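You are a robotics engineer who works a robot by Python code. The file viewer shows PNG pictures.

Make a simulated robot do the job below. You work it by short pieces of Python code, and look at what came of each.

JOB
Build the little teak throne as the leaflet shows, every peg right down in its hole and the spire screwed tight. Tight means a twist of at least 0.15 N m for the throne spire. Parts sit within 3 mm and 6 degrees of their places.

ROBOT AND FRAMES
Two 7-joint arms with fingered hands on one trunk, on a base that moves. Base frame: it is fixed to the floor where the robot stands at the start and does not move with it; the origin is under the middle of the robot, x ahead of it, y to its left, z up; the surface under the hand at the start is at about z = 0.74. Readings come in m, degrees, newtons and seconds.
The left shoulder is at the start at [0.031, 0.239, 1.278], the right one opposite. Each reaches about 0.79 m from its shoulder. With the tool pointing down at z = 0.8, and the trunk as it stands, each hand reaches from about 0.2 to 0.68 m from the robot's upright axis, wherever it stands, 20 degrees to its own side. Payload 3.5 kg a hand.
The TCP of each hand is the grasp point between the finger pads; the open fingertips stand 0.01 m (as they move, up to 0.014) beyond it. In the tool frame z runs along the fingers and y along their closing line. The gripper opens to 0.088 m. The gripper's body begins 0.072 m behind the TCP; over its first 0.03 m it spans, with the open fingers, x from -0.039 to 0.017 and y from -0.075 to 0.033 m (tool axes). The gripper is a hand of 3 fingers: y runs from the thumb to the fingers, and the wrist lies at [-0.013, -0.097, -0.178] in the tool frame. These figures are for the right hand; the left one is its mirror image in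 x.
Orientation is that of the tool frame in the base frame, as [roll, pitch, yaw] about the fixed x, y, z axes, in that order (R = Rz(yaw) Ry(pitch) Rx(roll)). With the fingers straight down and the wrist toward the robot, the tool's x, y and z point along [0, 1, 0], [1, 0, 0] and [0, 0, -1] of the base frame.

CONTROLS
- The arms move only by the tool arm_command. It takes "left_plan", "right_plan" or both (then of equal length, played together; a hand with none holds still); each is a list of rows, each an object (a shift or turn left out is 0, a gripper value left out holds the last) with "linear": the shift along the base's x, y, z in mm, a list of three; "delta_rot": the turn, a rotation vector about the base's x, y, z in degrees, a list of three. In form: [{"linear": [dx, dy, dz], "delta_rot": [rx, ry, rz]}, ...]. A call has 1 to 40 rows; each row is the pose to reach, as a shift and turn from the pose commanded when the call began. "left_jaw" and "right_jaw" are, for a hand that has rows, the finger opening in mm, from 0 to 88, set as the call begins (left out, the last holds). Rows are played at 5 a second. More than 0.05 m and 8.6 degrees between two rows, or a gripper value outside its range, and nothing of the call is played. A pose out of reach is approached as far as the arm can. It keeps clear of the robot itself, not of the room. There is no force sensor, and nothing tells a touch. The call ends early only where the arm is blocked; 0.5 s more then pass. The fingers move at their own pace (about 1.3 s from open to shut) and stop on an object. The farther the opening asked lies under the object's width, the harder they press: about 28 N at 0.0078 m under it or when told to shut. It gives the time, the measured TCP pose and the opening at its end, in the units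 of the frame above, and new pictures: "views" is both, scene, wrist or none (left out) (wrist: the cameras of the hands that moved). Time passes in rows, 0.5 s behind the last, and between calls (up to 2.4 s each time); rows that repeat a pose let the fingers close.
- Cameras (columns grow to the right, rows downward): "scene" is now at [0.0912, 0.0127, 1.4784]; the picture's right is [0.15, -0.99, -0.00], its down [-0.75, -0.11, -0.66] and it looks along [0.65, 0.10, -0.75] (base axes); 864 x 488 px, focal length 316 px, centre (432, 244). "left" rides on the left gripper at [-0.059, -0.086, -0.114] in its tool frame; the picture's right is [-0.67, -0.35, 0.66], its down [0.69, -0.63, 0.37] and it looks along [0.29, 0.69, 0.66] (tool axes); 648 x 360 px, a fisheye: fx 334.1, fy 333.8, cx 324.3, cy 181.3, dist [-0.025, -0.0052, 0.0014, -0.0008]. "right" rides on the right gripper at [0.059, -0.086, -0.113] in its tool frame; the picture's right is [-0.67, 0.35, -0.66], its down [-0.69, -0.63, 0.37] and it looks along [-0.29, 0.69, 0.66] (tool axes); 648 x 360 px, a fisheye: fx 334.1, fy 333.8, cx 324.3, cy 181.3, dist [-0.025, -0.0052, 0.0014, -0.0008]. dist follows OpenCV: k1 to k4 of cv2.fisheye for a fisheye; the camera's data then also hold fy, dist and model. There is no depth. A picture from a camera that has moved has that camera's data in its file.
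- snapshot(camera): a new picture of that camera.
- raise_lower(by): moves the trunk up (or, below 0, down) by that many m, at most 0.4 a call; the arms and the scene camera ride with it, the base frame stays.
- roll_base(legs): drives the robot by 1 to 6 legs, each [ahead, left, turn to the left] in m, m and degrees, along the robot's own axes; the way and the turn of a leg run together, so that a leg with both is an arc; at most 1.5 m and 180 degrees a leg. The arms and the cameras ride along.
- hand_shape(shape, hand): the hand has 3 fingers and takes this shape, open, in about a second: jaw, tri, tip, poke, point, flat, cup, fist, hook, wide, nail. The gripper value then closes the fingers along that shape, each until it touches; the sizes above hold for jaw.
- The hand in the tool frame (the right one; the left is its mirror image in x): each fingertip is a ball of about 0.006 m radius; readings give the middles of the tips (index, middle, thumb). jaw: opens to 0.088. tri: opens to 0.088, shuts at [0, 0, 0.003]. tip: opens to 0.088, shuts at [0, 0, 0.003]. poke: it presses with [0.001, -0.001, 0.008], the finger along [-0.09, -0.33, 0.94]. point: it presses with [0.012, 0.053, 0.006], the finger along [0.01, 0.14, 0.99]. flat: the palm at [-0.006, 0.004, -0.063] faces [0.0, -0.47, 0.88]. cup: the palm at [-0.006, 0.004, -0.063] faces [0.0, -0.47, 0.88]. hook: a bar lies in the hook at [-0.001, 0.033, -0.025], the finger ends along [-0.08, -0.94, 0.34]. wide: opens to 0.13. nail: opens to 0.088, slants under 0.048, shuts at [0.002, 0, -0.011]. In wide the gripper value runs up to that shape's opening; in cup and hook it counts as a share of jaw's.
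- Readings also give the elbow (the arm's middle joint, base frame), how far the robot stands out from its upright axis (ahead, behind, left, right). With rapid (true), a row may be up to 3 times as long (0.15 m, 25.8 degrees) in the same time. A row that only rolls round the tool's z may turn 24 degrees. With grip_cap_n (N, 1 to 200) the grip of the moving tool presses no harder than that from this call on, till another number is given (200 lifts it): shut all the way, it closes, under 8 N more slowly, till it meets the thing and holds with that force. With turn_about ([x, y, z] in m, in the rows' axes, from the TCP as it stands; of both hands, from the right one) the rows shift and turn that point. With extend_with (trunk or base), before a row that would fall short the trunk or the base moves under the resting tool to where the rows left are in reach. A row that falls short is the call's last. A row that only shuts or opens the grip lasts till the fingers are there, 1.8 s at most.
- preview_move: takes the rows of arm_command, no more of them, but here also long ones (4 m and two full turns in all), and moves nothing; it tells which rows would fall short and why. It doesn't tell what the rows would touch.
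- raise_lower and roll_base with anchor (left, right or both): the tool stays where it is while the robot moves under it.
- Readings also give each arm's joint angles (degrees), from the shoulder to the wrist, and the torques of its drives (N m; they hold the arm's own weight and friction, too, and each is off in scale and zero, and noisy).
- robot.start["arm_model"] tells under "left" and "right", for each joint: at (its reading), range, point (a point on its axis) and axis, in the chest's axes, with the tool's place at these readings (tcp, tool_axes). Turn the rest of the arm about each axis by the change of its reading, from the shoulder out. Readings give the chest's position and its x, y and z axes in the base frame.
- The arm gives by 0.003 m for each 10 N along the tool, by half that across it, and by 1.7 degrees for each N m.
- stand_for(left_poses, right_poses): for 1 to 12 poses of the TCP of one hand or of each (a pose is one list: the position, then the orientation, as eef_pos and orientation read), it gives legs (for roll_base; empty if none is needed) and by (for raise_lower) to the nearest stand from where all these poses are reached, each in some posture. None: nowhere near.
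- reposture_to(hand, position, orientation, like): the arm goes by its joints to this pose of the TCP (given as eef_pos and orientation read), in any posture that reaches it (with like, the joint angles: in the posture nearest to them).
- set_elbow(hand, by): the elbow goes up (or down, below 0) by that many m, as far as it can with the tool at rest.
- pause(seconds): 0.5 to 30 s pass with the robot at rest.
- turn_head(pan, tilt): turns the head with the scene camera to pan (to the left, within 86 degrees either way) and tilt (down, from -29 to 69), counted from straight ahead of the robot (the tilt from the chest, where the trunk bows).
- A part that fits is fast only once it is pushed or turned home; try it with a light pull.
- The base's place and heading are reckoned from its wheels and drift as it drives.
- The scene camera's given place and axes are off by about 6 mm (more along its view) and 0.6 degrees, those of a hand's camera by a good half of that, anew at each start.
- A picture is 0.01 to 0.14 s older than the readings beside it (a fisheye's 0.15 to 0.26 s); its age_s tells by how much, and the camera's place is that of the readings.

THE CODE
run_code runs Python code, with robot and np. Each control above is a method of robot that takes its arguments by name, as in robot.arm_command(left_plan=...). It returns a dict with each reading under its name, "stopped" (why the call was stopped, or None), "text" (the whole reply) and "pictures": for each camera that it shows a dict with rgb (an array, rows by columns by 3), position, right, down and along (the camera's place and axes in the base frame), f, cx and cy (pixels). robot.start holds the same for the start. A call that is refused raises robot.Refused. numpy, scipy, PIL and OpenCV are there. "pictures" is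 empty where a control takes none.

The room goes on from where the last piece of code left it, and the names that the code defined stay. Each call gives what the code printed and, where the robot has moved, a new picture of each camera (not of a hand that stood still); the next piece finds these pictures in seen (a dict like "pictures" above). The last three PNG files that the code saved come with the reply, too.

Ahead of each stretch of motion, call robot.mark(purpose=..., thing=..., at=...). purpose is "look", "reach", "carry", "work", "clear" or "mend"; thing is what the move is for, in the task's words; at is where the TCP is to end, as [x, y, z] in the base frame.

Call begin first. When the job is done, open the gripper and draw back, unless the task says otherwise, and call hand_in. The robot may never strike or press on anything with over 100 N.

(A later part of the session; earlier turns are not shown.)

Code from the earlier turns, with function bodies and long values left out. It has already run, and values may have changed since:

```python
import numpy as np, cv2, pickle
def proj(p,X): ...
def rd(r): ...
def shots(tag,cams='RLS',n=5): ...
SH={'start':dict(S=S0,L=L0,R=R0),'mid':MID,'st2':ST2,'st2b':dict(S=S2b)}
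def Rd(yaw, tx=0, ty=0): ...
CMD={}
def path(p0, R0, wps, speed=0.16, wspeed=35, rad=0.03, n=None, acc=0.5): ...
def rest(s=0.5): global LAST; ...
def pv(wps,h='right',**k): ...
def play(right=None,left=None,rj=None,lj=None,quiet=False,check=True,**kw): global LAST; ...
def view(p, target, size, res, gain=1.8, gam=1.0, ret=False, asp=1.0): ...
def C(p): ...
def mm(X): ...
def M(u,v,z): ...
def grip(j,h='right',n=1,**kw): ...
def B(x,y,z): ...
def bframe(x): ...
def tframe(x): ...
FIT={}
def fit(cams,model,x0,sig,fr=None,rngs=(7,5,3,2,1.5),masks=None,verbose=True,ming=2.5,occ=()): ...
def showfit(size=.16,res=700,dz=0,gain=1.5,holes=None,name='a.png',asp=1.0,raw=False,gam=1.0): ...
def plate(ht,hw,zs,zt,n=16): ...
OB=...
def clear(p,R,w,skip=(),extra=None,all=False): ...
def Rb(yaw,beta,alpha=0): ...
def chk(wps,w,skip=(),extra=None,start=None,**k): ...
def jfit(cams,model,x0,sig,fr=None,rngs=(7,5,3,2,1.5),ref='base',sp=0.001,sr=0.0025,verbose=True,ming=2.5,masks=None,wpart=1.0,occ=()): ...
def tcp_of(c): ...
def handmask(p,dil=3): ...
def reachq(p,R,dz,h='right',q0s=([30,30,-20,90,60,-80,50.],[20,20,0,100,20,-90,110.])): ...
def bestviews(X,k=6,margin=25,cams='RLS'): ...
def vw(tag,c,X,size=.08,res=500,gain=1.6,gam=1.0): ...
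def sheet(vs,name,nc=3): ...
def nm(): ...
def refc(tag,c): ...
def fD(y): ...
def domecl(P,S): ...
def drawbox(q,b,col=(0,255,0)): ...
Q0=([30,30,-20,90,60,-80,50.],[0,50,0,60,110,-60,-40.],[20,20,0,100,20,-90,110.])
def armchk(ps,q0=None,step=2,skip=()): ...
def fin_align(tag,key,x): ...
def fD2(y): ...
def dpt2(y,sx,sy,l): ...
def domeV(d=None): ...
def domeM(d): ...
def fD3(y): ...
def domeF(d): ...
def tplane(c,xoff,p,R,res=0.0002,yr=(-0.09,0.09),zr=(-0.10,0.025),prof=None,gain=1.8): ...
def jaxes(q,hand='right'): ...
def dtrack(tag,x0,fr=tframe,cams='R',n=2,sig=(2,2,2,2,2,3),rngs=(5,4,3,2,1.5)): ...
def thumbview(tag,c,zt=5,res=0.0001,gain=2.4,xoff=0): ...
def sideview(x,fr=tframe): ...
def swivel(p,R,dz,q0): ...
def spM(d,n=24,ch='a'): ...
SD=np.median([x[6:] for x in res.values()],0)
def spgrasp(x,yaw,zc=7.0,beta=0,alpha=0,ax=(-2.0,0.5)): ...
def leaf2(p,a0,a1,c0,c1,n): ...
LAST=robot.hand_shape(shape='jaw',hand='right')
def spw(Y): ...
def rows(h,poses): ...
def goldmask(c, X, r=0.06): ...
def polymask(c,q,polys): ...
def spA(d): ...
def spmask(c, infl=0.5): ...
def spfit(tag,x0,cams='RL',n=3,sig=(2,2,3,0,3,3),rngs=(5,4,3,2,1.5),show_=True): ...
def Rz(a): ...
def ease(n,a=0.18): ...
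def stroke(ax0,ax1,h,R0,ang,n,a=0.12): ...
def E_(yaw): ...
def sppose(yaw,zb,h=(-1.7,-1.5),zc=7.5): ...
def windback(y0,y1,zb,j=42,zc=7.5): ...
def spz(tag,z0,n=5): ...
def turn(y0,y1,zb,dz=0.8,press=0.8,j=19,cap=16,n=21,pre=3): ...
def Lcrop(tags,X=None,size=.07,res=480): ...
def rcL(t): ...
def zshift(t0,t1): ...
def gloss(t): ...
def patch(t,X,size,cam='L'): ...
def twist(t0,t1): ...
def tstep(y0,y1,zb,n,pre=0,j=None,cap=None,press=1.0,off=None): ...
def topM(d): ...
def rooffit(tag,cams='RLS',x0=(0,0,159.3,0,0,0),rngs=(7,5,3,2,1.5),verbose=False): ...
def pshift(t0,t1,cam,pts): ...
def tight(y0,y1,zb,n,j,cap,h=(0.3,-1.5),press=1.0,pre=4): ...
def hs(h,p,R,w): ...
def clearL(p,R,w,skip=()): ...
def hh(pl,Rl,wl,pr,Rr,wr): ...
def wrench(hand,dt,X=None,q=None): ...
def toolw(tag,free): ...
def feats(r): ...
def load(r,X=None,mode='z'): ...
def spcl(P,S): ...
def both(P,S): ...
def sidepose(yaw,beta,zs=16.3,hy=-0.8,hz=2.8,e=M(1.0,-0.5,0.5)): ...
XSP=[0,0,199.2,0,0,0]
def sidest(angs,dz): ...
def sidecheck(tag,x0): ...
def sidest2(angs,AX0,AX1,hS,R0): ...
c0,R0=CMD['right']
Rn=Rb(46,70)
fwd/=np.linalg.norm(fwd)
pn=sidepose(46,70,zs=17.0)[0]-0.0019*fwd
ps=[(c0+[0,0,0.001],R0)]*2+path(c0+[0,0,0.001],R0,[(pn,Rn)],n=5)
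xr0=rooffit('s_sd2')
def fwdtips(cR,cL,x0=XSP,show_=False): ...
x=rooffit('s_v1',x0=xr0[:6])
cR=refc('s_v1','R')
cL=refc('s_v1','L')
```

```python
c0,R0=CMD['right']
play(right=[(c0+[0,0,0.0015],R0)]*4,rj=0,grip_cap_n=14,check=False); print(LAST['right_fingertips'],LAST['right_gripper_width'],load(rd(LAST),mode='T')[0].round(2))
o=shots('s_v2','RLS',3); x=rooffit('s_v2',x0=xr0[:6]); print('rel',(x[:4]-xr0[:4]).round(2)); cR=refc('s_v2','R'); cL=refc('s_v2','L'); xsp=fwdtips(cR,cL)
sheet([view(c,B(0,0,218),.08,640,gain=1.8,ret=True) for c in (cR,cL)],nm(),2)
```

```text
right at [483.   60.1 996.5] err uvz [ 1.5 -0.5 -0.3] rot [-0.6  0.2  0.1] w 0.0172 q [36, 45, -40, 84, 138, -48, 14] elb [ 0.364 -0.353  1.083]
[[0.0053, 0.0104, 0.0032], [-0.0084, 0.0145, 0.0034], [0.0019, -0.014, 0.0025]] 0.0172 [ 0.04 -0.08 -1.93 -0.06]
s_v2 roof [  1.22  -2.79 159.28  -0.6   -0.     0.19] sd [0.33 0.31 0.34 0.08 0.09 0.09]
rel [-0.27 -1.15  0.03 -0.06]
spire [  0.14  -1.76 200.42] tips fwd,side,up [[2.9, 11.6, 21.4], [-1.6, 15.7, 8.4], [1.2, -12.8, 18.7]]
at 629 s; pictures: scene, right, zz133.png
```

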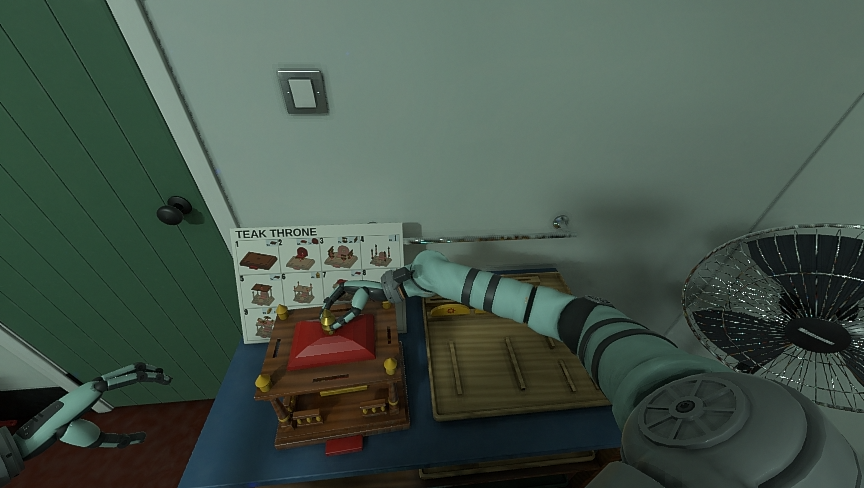

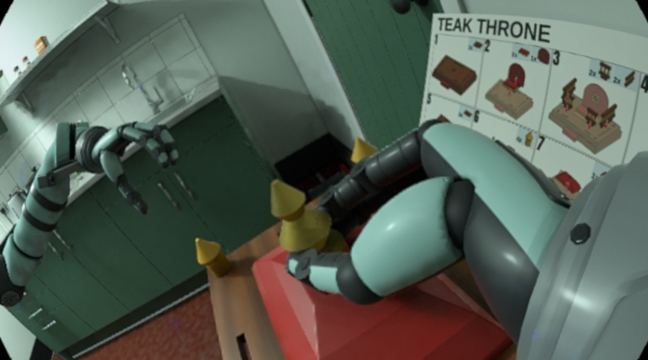

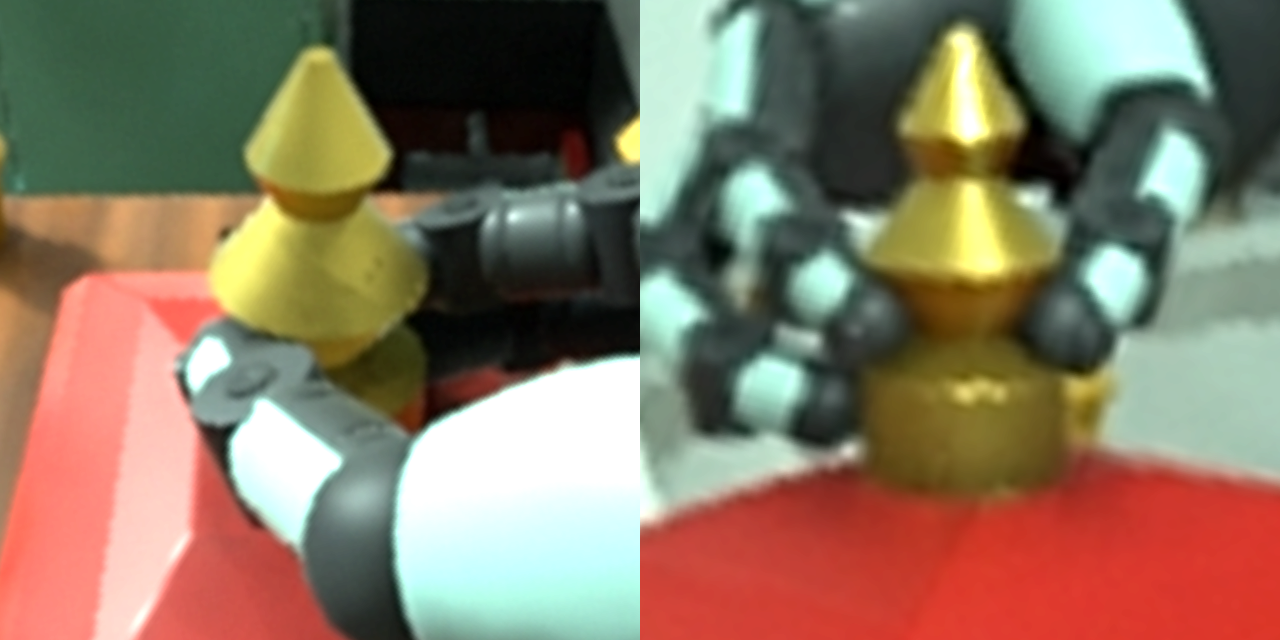

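```python
c0,R0=CMD['right']; p_,R_=tcp_of(cR); hS=R_.T@(B(xsp[0],xsp[1],217)-p_); print((hS*1000).round(1))
AX0=c0+R0@hS-[0,0,0.0035]
ps=[(c0-[0,0,0.002],R0),(c0-[0,0,0.0035],R0)]+sidest2((-2,-7,-12),AX0,AX0,hS,R0)
robot.mark(purpose="work",thing="spire",at=ps[-1][0].tolist())
play(right=ps,rj=0,grip_cap_n=200)
xr=sidecheck('s_v3',(1.5,-2.5,159.8,-3.0,0,0))
```

```text
[-0.3 -1.3  2.1]
right at [482.6  58.8 994.9] err uvz [ 1.2 -1.4  1.6] rot [-0.3 -0.1  0.6] w 0.0135 q [32, 49, -43, 94, 124, -28, 20] elb [ 0.352 -0.382  1.089]
[[0.005, 0.0091, 0.0024], [-0.0098, 0.0155, 0.0026], [0.0031, -0.0124, 0.0008]] wrench [array([ 0.37, -1.21,  3.69,  0.18]), array([0.71, 1.4 , 0.66, 0.15])]
s_v3 roof [  1.07  -1.71 159.24  -1.19  -0.12   0.03] sd [0.33 0.31 0.35 0.08 0.1  0.09]
rel [-0.42 -0.07 -0.02 -0.65]
tips in part frame [[7.7, 8.6, 19.6], [15.7, 8.0, 5.6], [-9.0, -5.0, 18.5]]
at 631 s; pictures: scene, right, zz134.png, zz135.png
```

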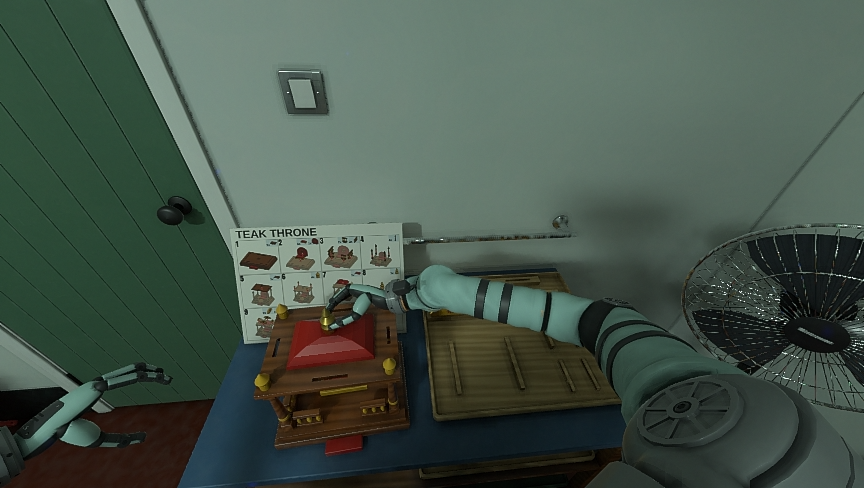

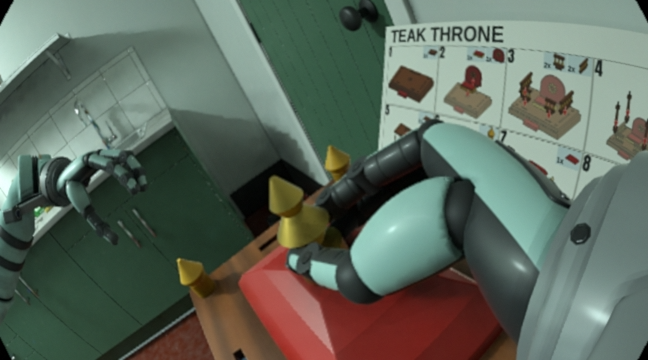

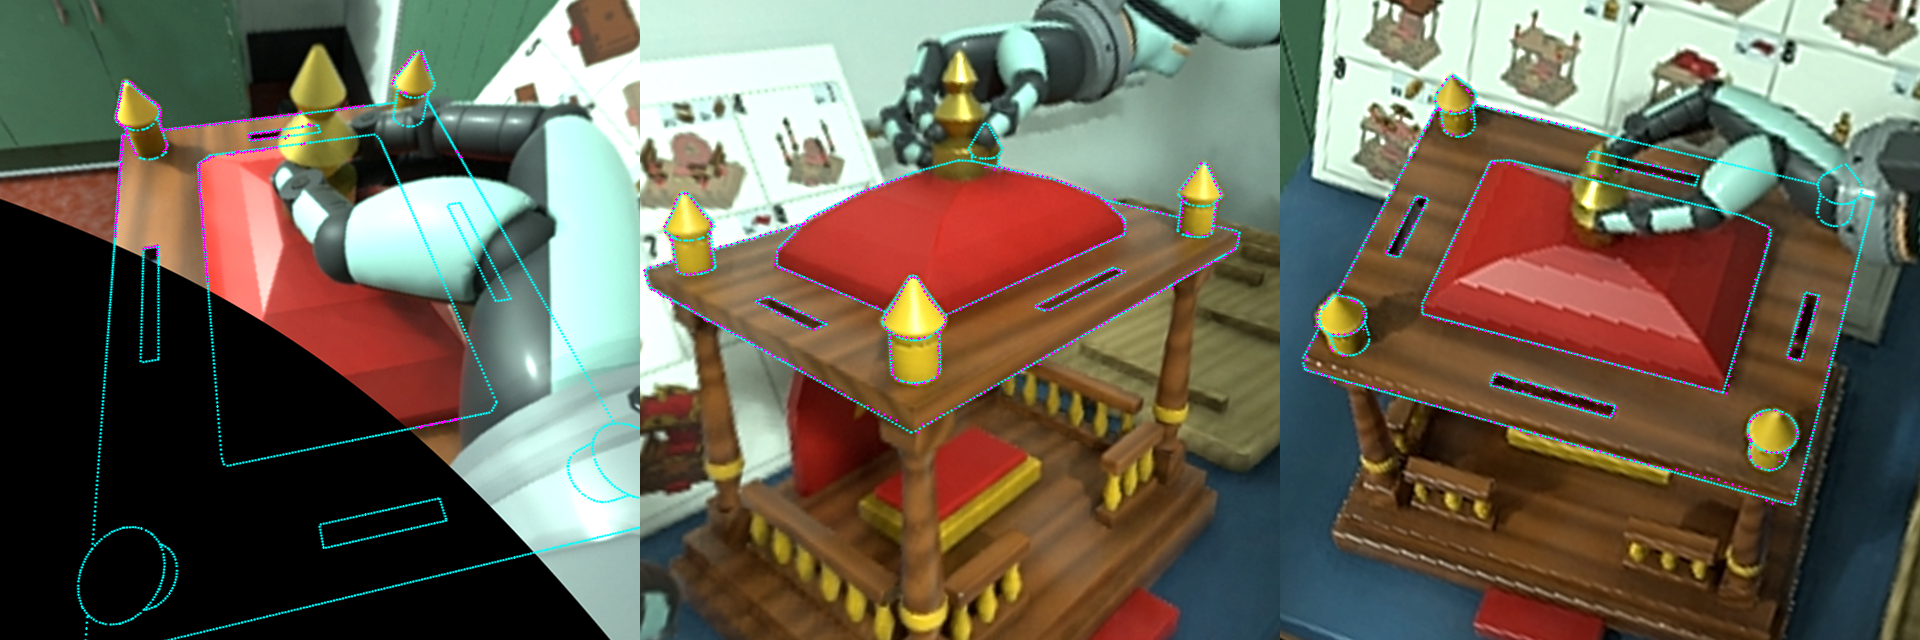

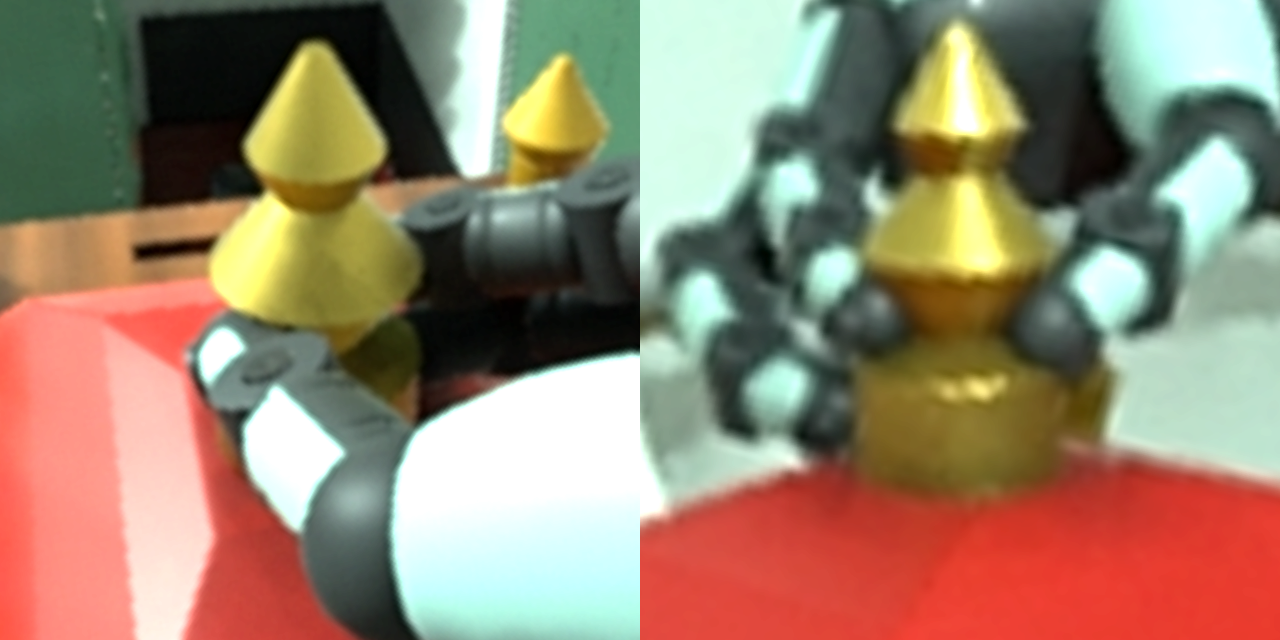

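```python
c0,R0=CMD['right']; AX0=c0+R0@hS
ps=sidest2((-2,-6,-10),AX0,AX0,hS,R0)
robot.mark(purpose="work",thing="spire",at=ps[-1][0].tolist())
play(right=ps)
xr=sidecheck('s_v4',(1.2,-1.7,159.5,-2.0,0,0))
```

```text
right at [481.6  60.2 995.3] err uvz [0.3 0.4 2. ] rot [-0.   0.   0.6] w 0.0134 q [44, 59, -67, 103, 106, 3, 35] elb [ 0.381 -0.392  1.148]
[[0.005, 0.0091, 0.0024], [-0.0098, 0.0155, 0.0026], [0.0031, -0.0124, 0.0008]] wrench [array([-0.48,  0.57,  4.77,  0.09]), array([0.67, 1.98, 1.09, 0.14])]
s_v4 roof [  1.46  -2.74 159.65  -2.04   0.13  -0.08] sd [0.34 0.31 0.35 0.08 0.1  0.1 ]
rel [-0.02 -1.11  0.39 -1.5 ]
tips in part frame [[9.2, 8.2, 20.5], [17.0, 6.2, 6.5], [-9.6, -2.5, 19.5]]
at 632 s; pictures: scene, right, zz136.png, zz137.png
```

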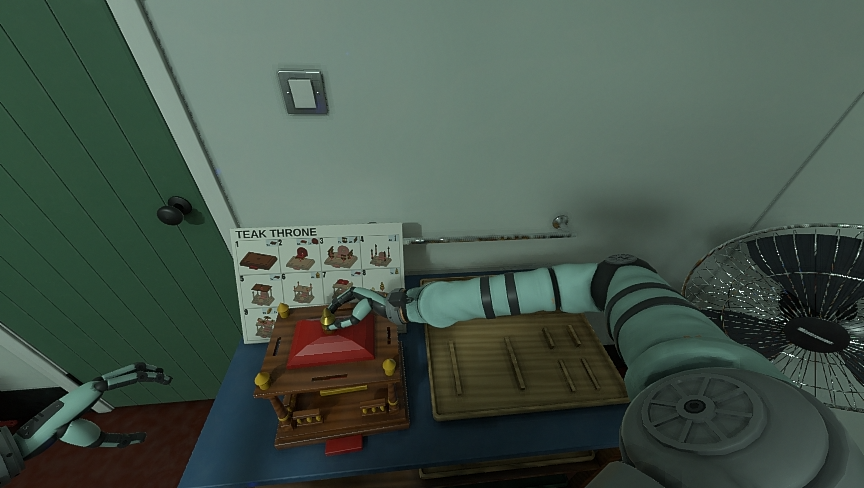

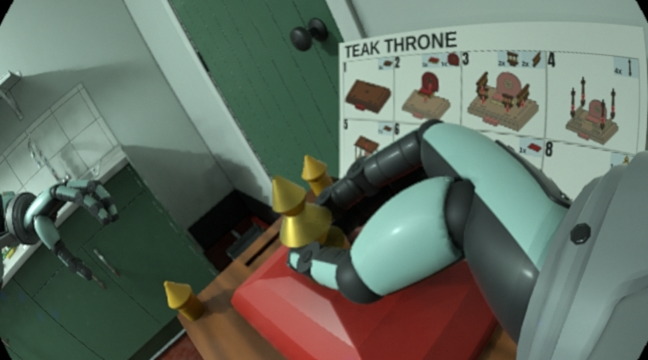

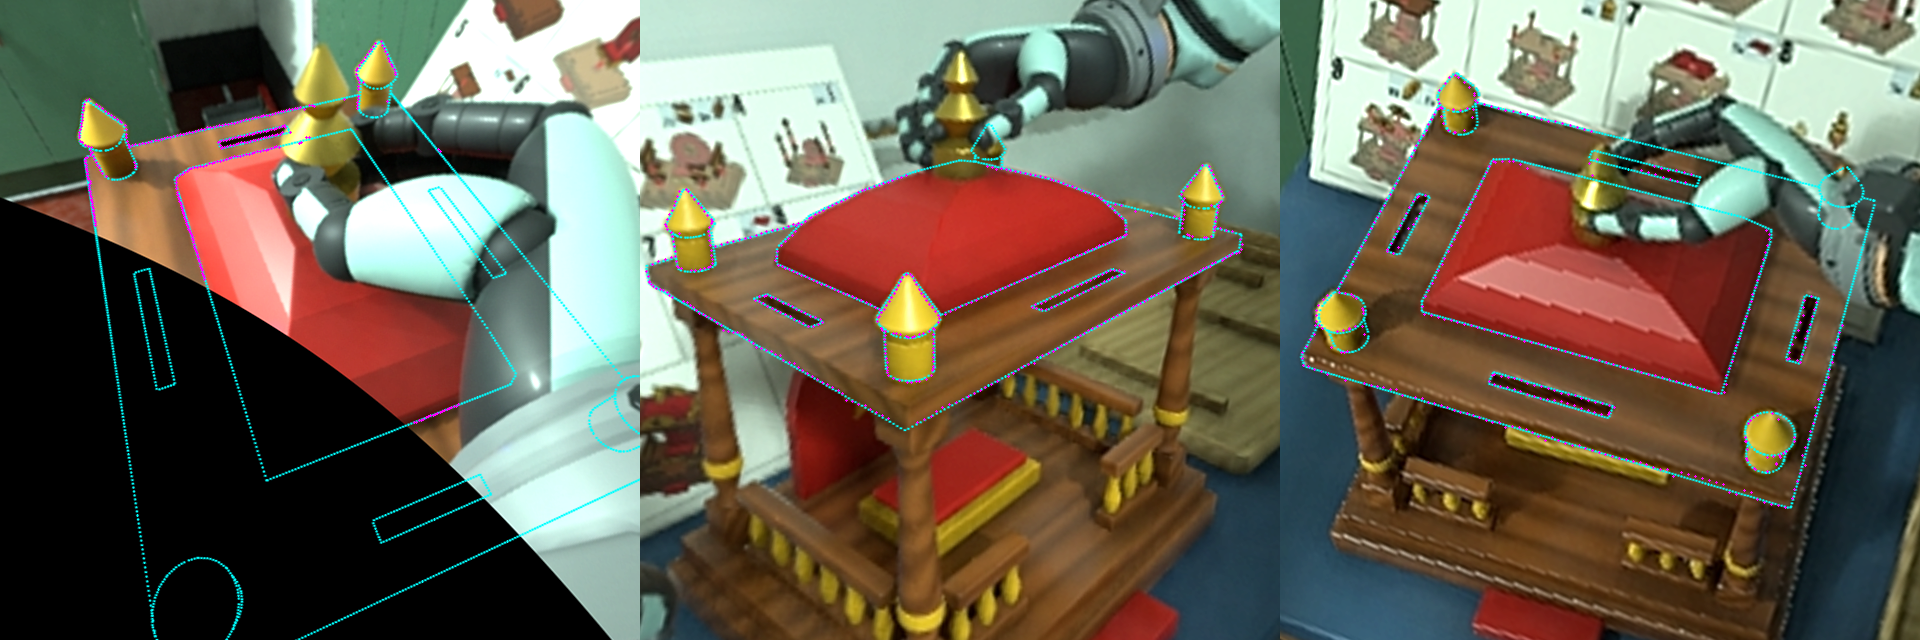

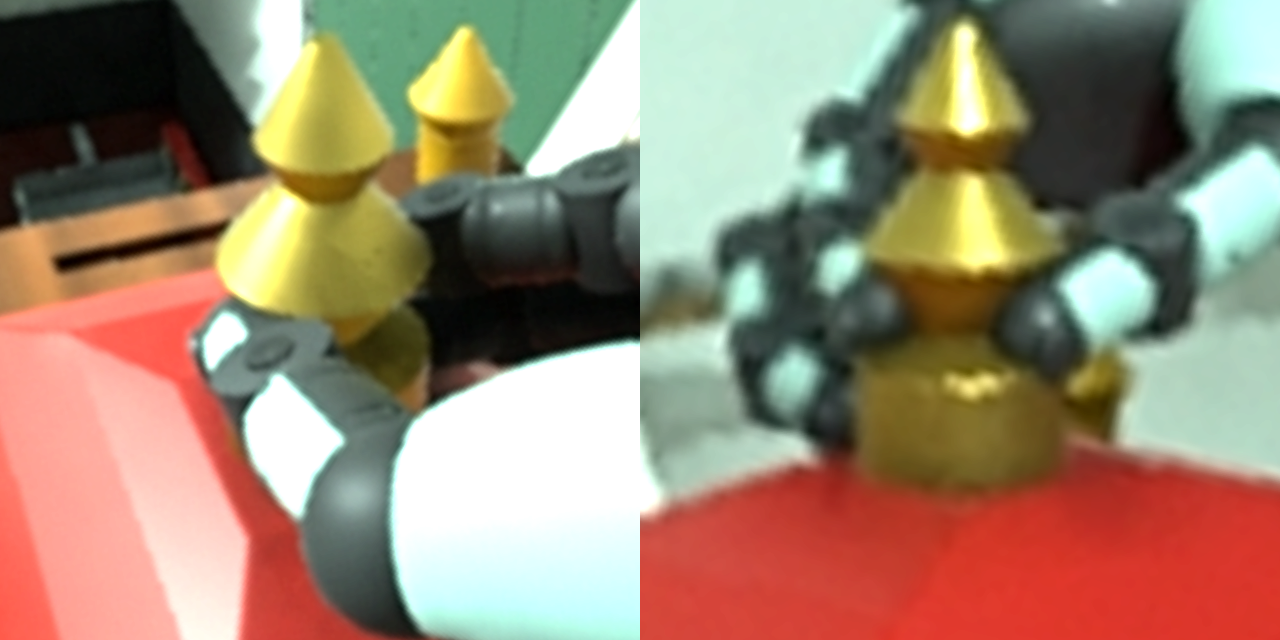

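```python
c0,R0=CMD['right']; AX0=c0+R0@hS
ps=sidest2((-2,-5,-8),AX0,AX0-[0,0,0.0007],hS,R0)
robot.mark(purpose="work",thing="spire",at=ps[-1][0].tolist())
play(right=ps)
xr=sidecheck('s_v5',(1.4,-2.5,159.8,-2.6,0,0))
```

```text
right at [482.1  60.1 995.4] err uvz [1.  0.5 2.8] rot [-0.2 -0.   0.7] w 0.0126 q [58, 62, -87, 108, 122, 26, 17] elb [ 0.404 -0.38   1.192]
[[0.005, 0.0091, 0.0024], [-0.0088, 0.0156, 0.0043], [0.0023, -0.0114, 0.0008]] wrench [array([-1.73, -1.23,  8.91, -0.12]), array([0.66, 1.85, 0.94, 0.12])]
s_v5 roof [  1.83  -3.13 159.89  -3.38   0.17  -0.06] sd [0.33 0.3  0.34 0.08 0.09 0.1 ]
rel [ 0.35 -1.5   0.63 -2.84]
tips in part frame [[9.6, 7.7, 19.9], [16.7, 6.7, 6.3], [-9.2, -0.7, 18.1]]
at 633 s; pictures: scene, right, zz138.png, zz139.png
```

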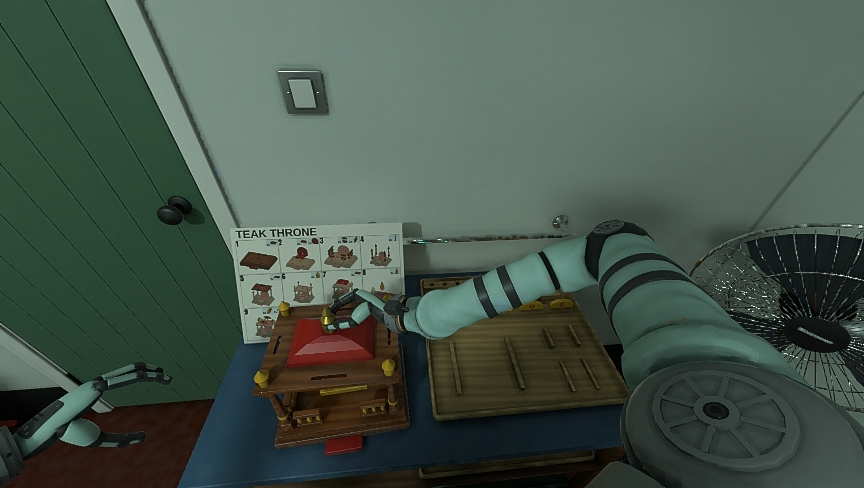

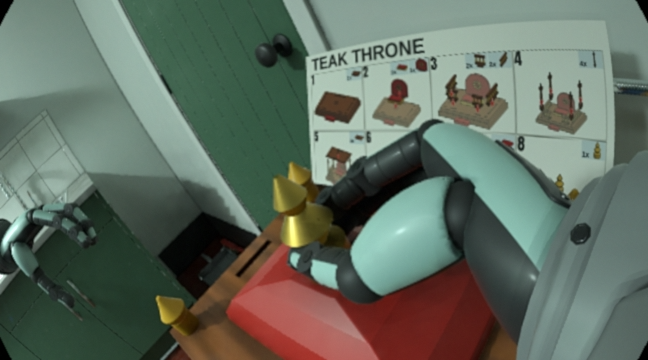

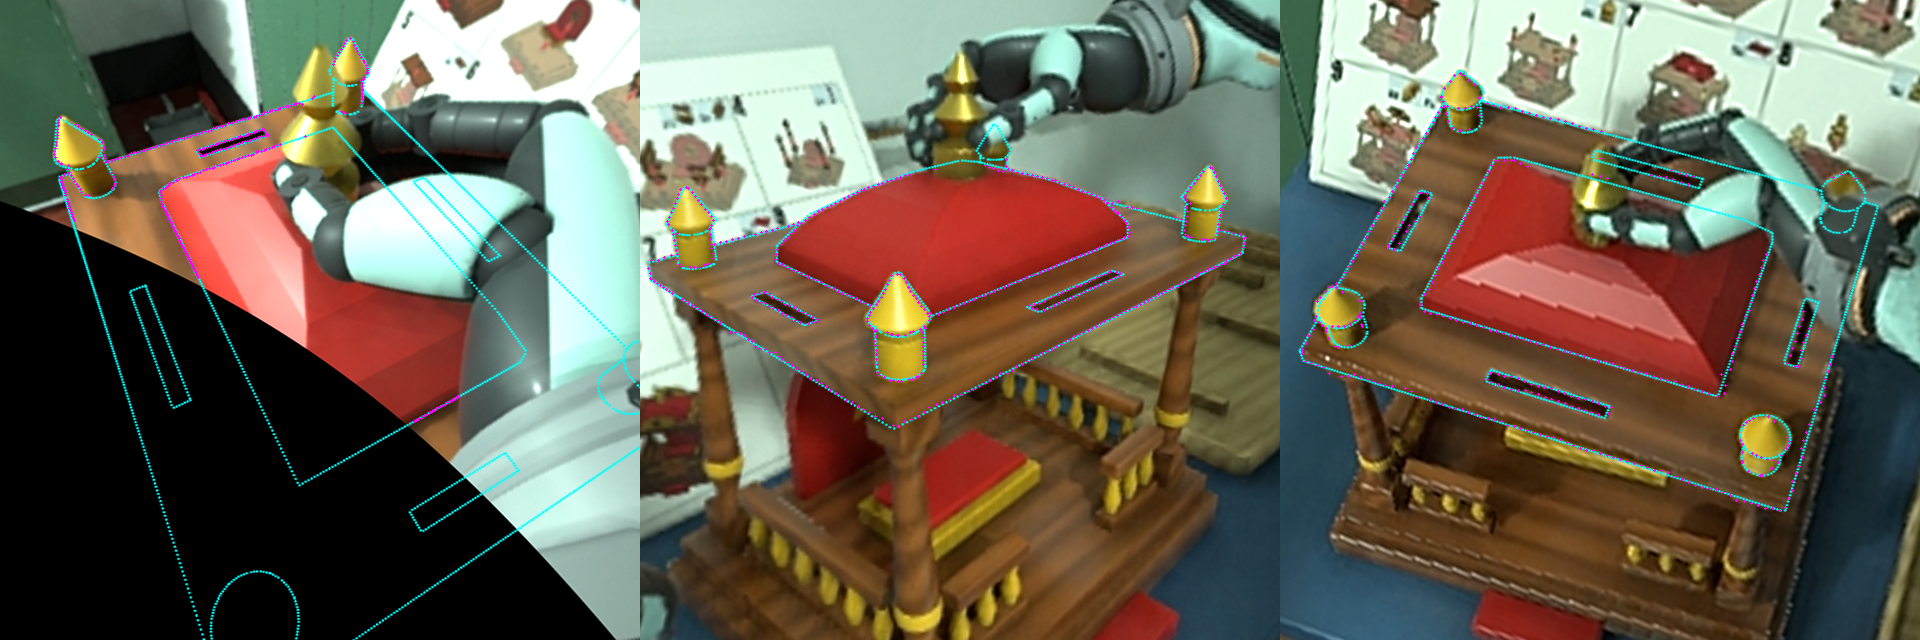

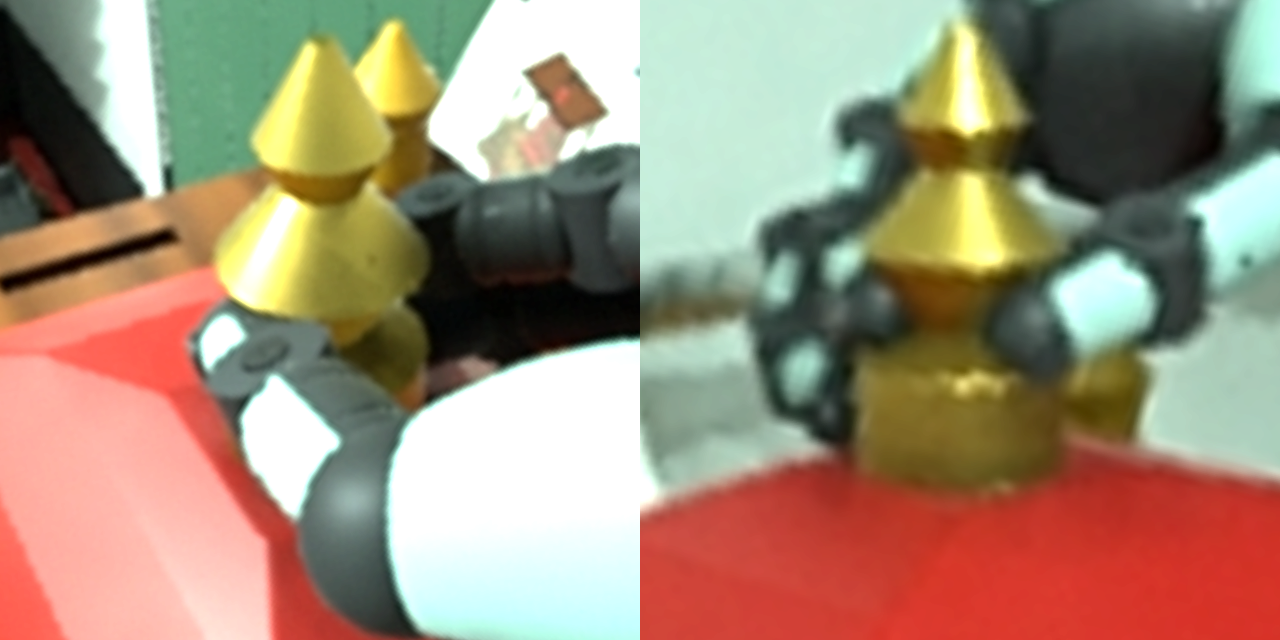

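```python
CRX={1:(662,-209),2:(659,-333),3:(656,-442),4:(654,-533)}
vs=[]
for k in (1,2,3,4):
    X=M(*CRX[k],782); bv=bestviews(X,k=30,margin=50,cams='R'); ok=[]
    for d,t,c,px in bv:
        cam=C(SH[t][c]); hm=handmask(cam,2); 
        q=proj(cam,np.array([X+M(0,a,b) for a in(-30,0,30) for b in(-10,10)])).round().astype(int)
        if (q[:,0]>5).all() and (q[:,0]<643).all() and (q[:,1]>5).all() and (q[:,1]<355).all() and hm[q[:,1],q[:,0]].all(): ok.append((d,t,mm(cam['position']-X).round().tolist()))
    print(k,ok[:10]); vs+=[vw(t,'R',X,.14,400,gain=1.6) for d,t,_ in (ok[:1]+ok[2:10:2]+ok[:5])[:5]]
sheet(vs,nm(),5)
```

```text
1 [(255, 'w2', [-148.0, -27.0, 206.0]), (278, 'r_g', [-216.0, -118.0, 131.0]), (296, 'r_pre', [-218.0, -137.0, 147.0]), (402, 'f1_pre2', [-282.0, -251.0, 139.0])]
2 [(178, 'sr1_pre', [-33.0, -40.0, 170.0]), (270, 'w2', [-145.0, 97.0, 206.0]), (322, 'f1_g3', [-277.0, -125.0, 107.0]), (323, 'f1_g2', [-276.0, -126.0, 109.0]), (330, 'f1_up', [-277.0, -125.0, 129.0]), (330, 'f1_up2', [-277.0, -125.0, 129.0]), (336, 'f3_u', [-148.0, -270.0, 134.0]), (337, 'f1_pre2', [-280.0, -127.0, 139.0]), (426, 'd_up', [-281.0, -95.0, 306.0]), (549, 'mid', [-329.0, 166.0, 407.0])]
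3 [(108, 's_g', [31.0, 54.0, 88.0]), (119, 's_l', [31.0, 56.0, 101.0]), (158, 's_pre', [33.0, 54.0, 145.0]), (171, 'sr2_pre', [-40.0, -17.0, 165.0]), (208, 'seat_pre', [-180.0, 9.0, 105.0]), (225, 'f3_pre', [-126.0, -162.0, 92.0]), (252, 'seat_up', [-181.0, 8.0, 176.0]), (275, 'w3', [-197.0, 22.0, 191.0]), (328, 'd_pre', [-289.0, 17.0, 155.0]), (413, 'd_up', [-278.0, 14.0, 306.0])]
4 [(173, 's_g', [33.0, 145.0, 88.0]), (181, 's_l', [33.0, 147.0, 101.0]), (208, 's_pre', [35.0, 145.0, 145.0]), (425, 'd_up', [-276.0, 105.0, 306.0]), (633, 'start', [-398.0, 277.0, 408.0])]
at 633 s; pictures: zz140.png
```

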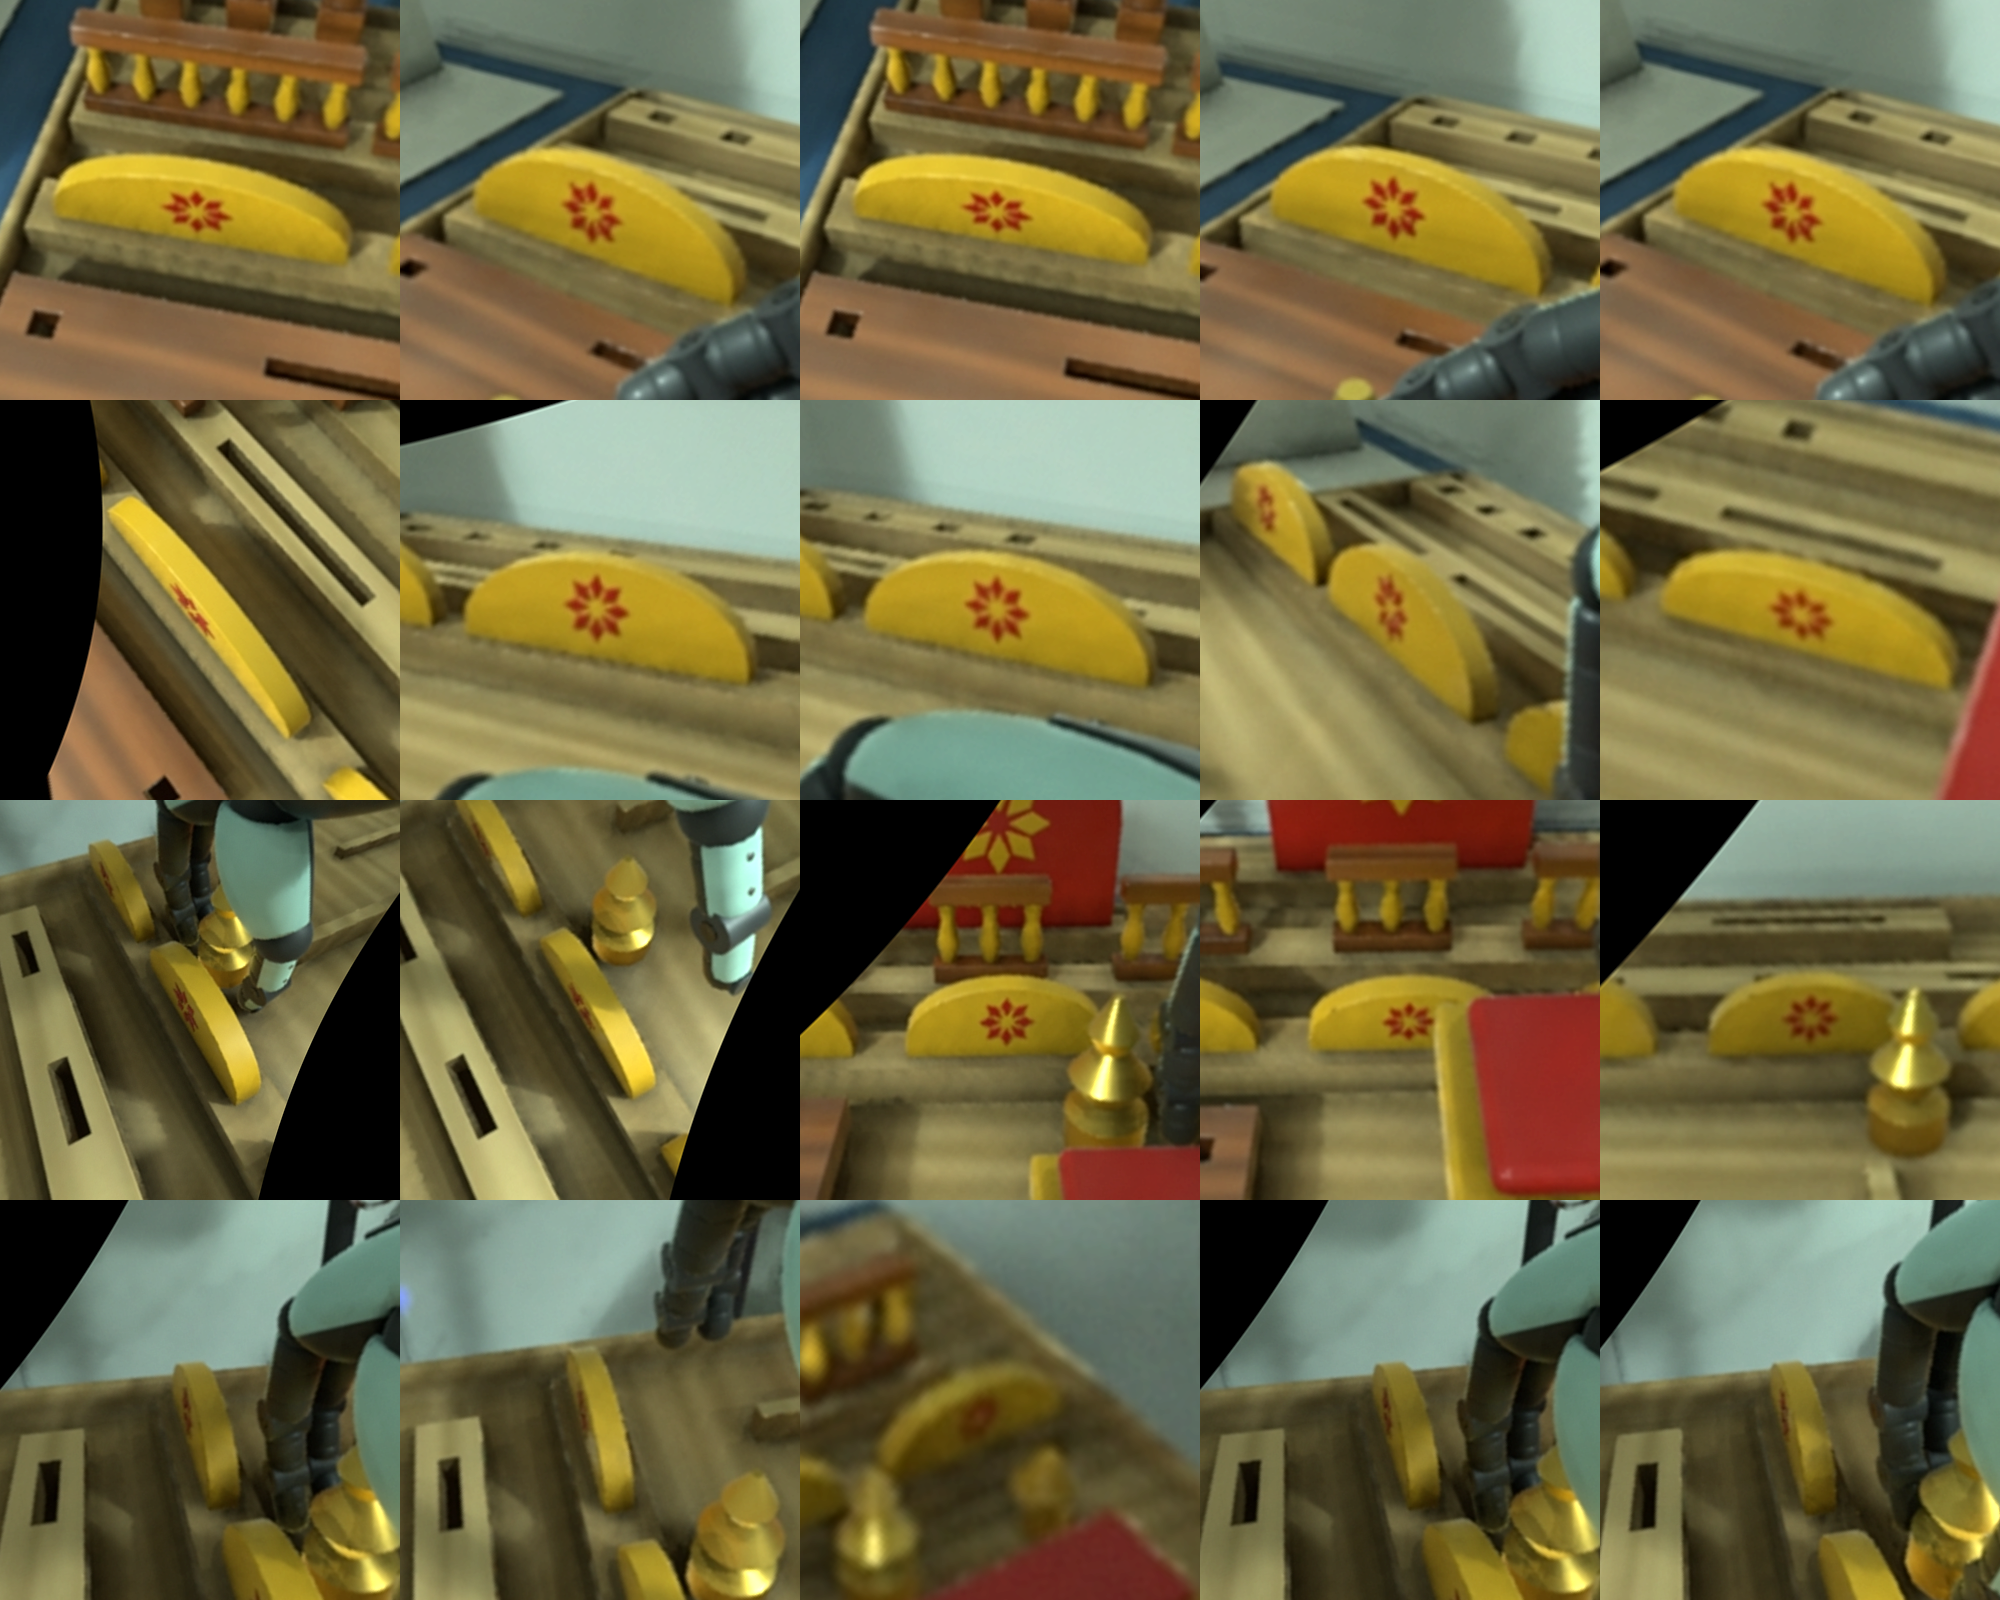

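```python
def crM(d):
    ht,hw,zs,zt=d[:4]; return [(plate(ht,hw,zs,zt,n=16),'g')]
CF={}
for k,tags,d0 in ((2,['sr1_pre','w2','f1_g3','f3_u','f1_pre2'],[4,54,5,37]),(1,['w2','r_g','r_pre'],[4,54,5,37]),(3,['s_g','s_pre','sr2_pre','seat_pre','f3_pre','w3'],[4,37,5,29]),(4,['s_g','s_l','s_pre','d_up'],[4,37,5,29])):
    cs=[C(SH[t]['R']) for t in tags]
    x=jfit(cs,crM,np.r_[CRX[k],761.5,-1.35,0,0,d0],[3,3,1,1,0.01,1.5,1,3,4,3],fr=tframe,ref=None,sp=0.001,sr=0.002,rngs=(7,5,3,2,1.5),ming=2,verbose=False); CF[k]=x; print(k,x.round(2).tolist(),FIT['sd'].round(2).tolist())
    if k in(2,3): showfit(.14 if k==2 else .1,330,15,name=nm(),gain=1.6)
```

```text
2 [659.68, -333.81, 762.02, -1.39, -0.0, 0.35, 4.75, 54.58, 5.84, 35.2] [0.71, 0.58, 0.62, 0.1, 0.01, 0.44, 0.12, 0.25, 0.51, 0.18]
1 [662.97, -208.63, 761.52, -1.33, -0.0, -0.98, 4.99, 54.65, 5.46, 35.39] [1.16, 0.8, 0.85, 0.14, 0.01, 0.86, 0.23, 0.32, 0.54, 0.31]
3 [656.33, -444.4, 761.88, -1.37, 0.0, -0.08, 4.87, 35.6, 5.53, 27.19] [0.5, 0.45, 0.57, 0.08, 0.01, 0.13, 0.04, 0.15, 0.32, 0.16]
4 [654.11, -534.62, 761.56, -0.97, -0.0, -0.3, 4.68, 35.51, 6.41, 27.55] [0.66, 1.32, 0.91, 0.13, 0.01, 0.52, 0.08, 0.53, 0.91, 0.59]
at 633 s; pictures: zz141.png, zz142.png
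```

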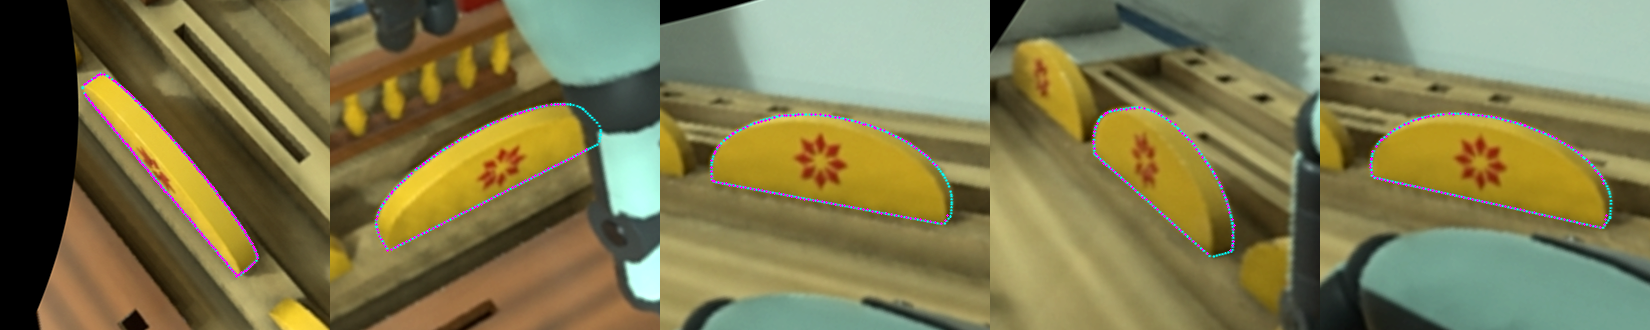

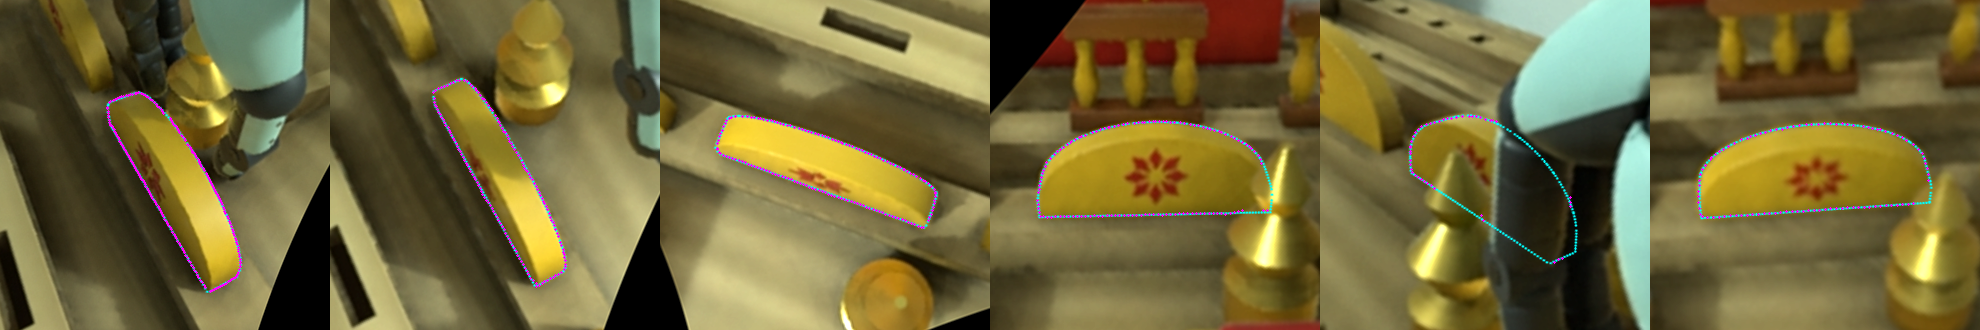

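```python
DLc=[4.8,54.6,5.6,35.3]; DSc=[4.8,35.6,5.6,27.2]
CRD={1:DLc,2:DLc,3:DSc,4:DSc}; CRP={k:np.r_[CF[k][:2],761.7,-1.36,0,0] for k in CF}
for k in CRP: OB['crest%d'%k]=([CRP[k][0],CRP[k][1],761.7+CRD[k][3]/2],[4.8,CRD[k][1],CRD[k][3]/2],-1.36)
OB.pop('spire',None); OB.pop('lefthand',None)
def lefthand(P,S):
    Q,T_=hs('left',*CMD['left'],60); return (np.linalg.norm(P[:,None]-Q[None],axis=2)-S[:,3,None]-T_[None,:,3]).min()
def both(P,S): return {**domecl(P,S),'spireB':spcl(P,S),'left':lefthand(P,S)}
def crgrasp(x,zc,beta=0,alpha=0):
    R=Rb(x[3],beta,alpha); return M(x[0],x[1],x[2]+zc)-R@np.array([-0.8,0,3.0])/1000,R
TG={'back':[75,0,159.3,0],'front':[-75,0,159.3,0],'left':[0,104.9,159.3,90],'right':[0,-104.9,159.3,90]}
for k in CRP:
    p_,R_=crgrasp(CRP[k],18 if k<3 else 14); print(k,[(a,float(b)) for a,b in clear(p_,R_,26,all=True)[:3]],reachq(p_,R_,-0.02,q0s=Q0),reachq(*crgrasp(CRP[k],14,alpha=-8),-0.02,q0s=Q0),reachq(*crgrasp(CRP[k],14,alpha=8),-0.02,q0s=Q0),reachq(*crgrasp(CRP[k],14,beta=-15),-0.02,q0s=Q0))
for n_,t in TG.items():
    R_=Rd(2.75+t[3]); p_=B(t[0],t[1],159.3+(21 if t[3]==0 else 17)); print(n_,[(a,float(b)) for a,b in clear(p_,R_,26,extra=both,all=True)[:4]],reachq(p_,R_,-0.02,q0s=Q0))
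c0,R0=CMD['right']; fwd=R0[:,2]*[1,1,0]; fwd/=np.linalg.norm(fwd)
pg,Rg=crgrasp(CRP[1],18); pA=pg+[0,0,0.045]
wps=[(c0-0.03*fwd+[0,0,0.018],Rb(16,66)),(M(530,-60,1040),Rb(10,40)),(M(630,-195,930),Rb(0,6)),(pA+[0,0,0.02],Rg),(pA,Rg)]
chk(wps,40,skip=('stud','post'),extra=both,rad=0.02)
ps=path(c0,R0,wps,speed=0.2,wspeed=38,rad=0.02); armchk(ps); pv(wps+[(pg,Rg)],speed=0.2,wspeed=38,rad=0.02)
```

```text
2 [('crest2', 7.7), ('rack1', 13.7), ('rack2', 24.0)]  60  64  52  61
1 [('crest1', 7.7), ('rack1', 13.8), ('rack2', 23.7)]  57  55  54  55
3 [('crest3', 7.7), ('rack1', 9.8), ('rack2', 21.8)]  46  52  37  53
4 [('crest4', 7.7), ('rack1', 9.7), ('rack2', 21.9)] x 3  25 x17  35
back [('dome', 4.0), ('roof', 11.2), ('spireB', 20.0), ('post', 30.6)]  30
front [('dome', 2.6), ('roof', 11.2), ('spireB', 18.9), ('post', 26.1)]  12
left [('dome', 5.3), ('roof', 7.2), ('spireB', 31.5), ('finBL', 50.4)]  35
right [('dome', 5.0), ('roof', 7.2), ('spireB', 48.4), ('finBR', 50.4)]  40
min clear 4.3 dome at [481.3  58.8 993. ]
arm (60, 'finFR', [483.7, 50.4, 998.3]) end q [81, 51, -145, 71, 162, 18, -7] elbow [ 435.1 -303.3 1245.4] wrist [ 568.6 -261.4  994.5]
16 right hand would fall short: row 8, 9, 10, 11, 12, 13, 14, 15, 16 (row 8: joint 3, 5 at its end (1 is at the shoulder); short by 0.034 m and 7.0 degrees; another posture of the arm reaches the last pose; with extend_with the robot looks for a place from which
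at 633 s; pictures: scene
```

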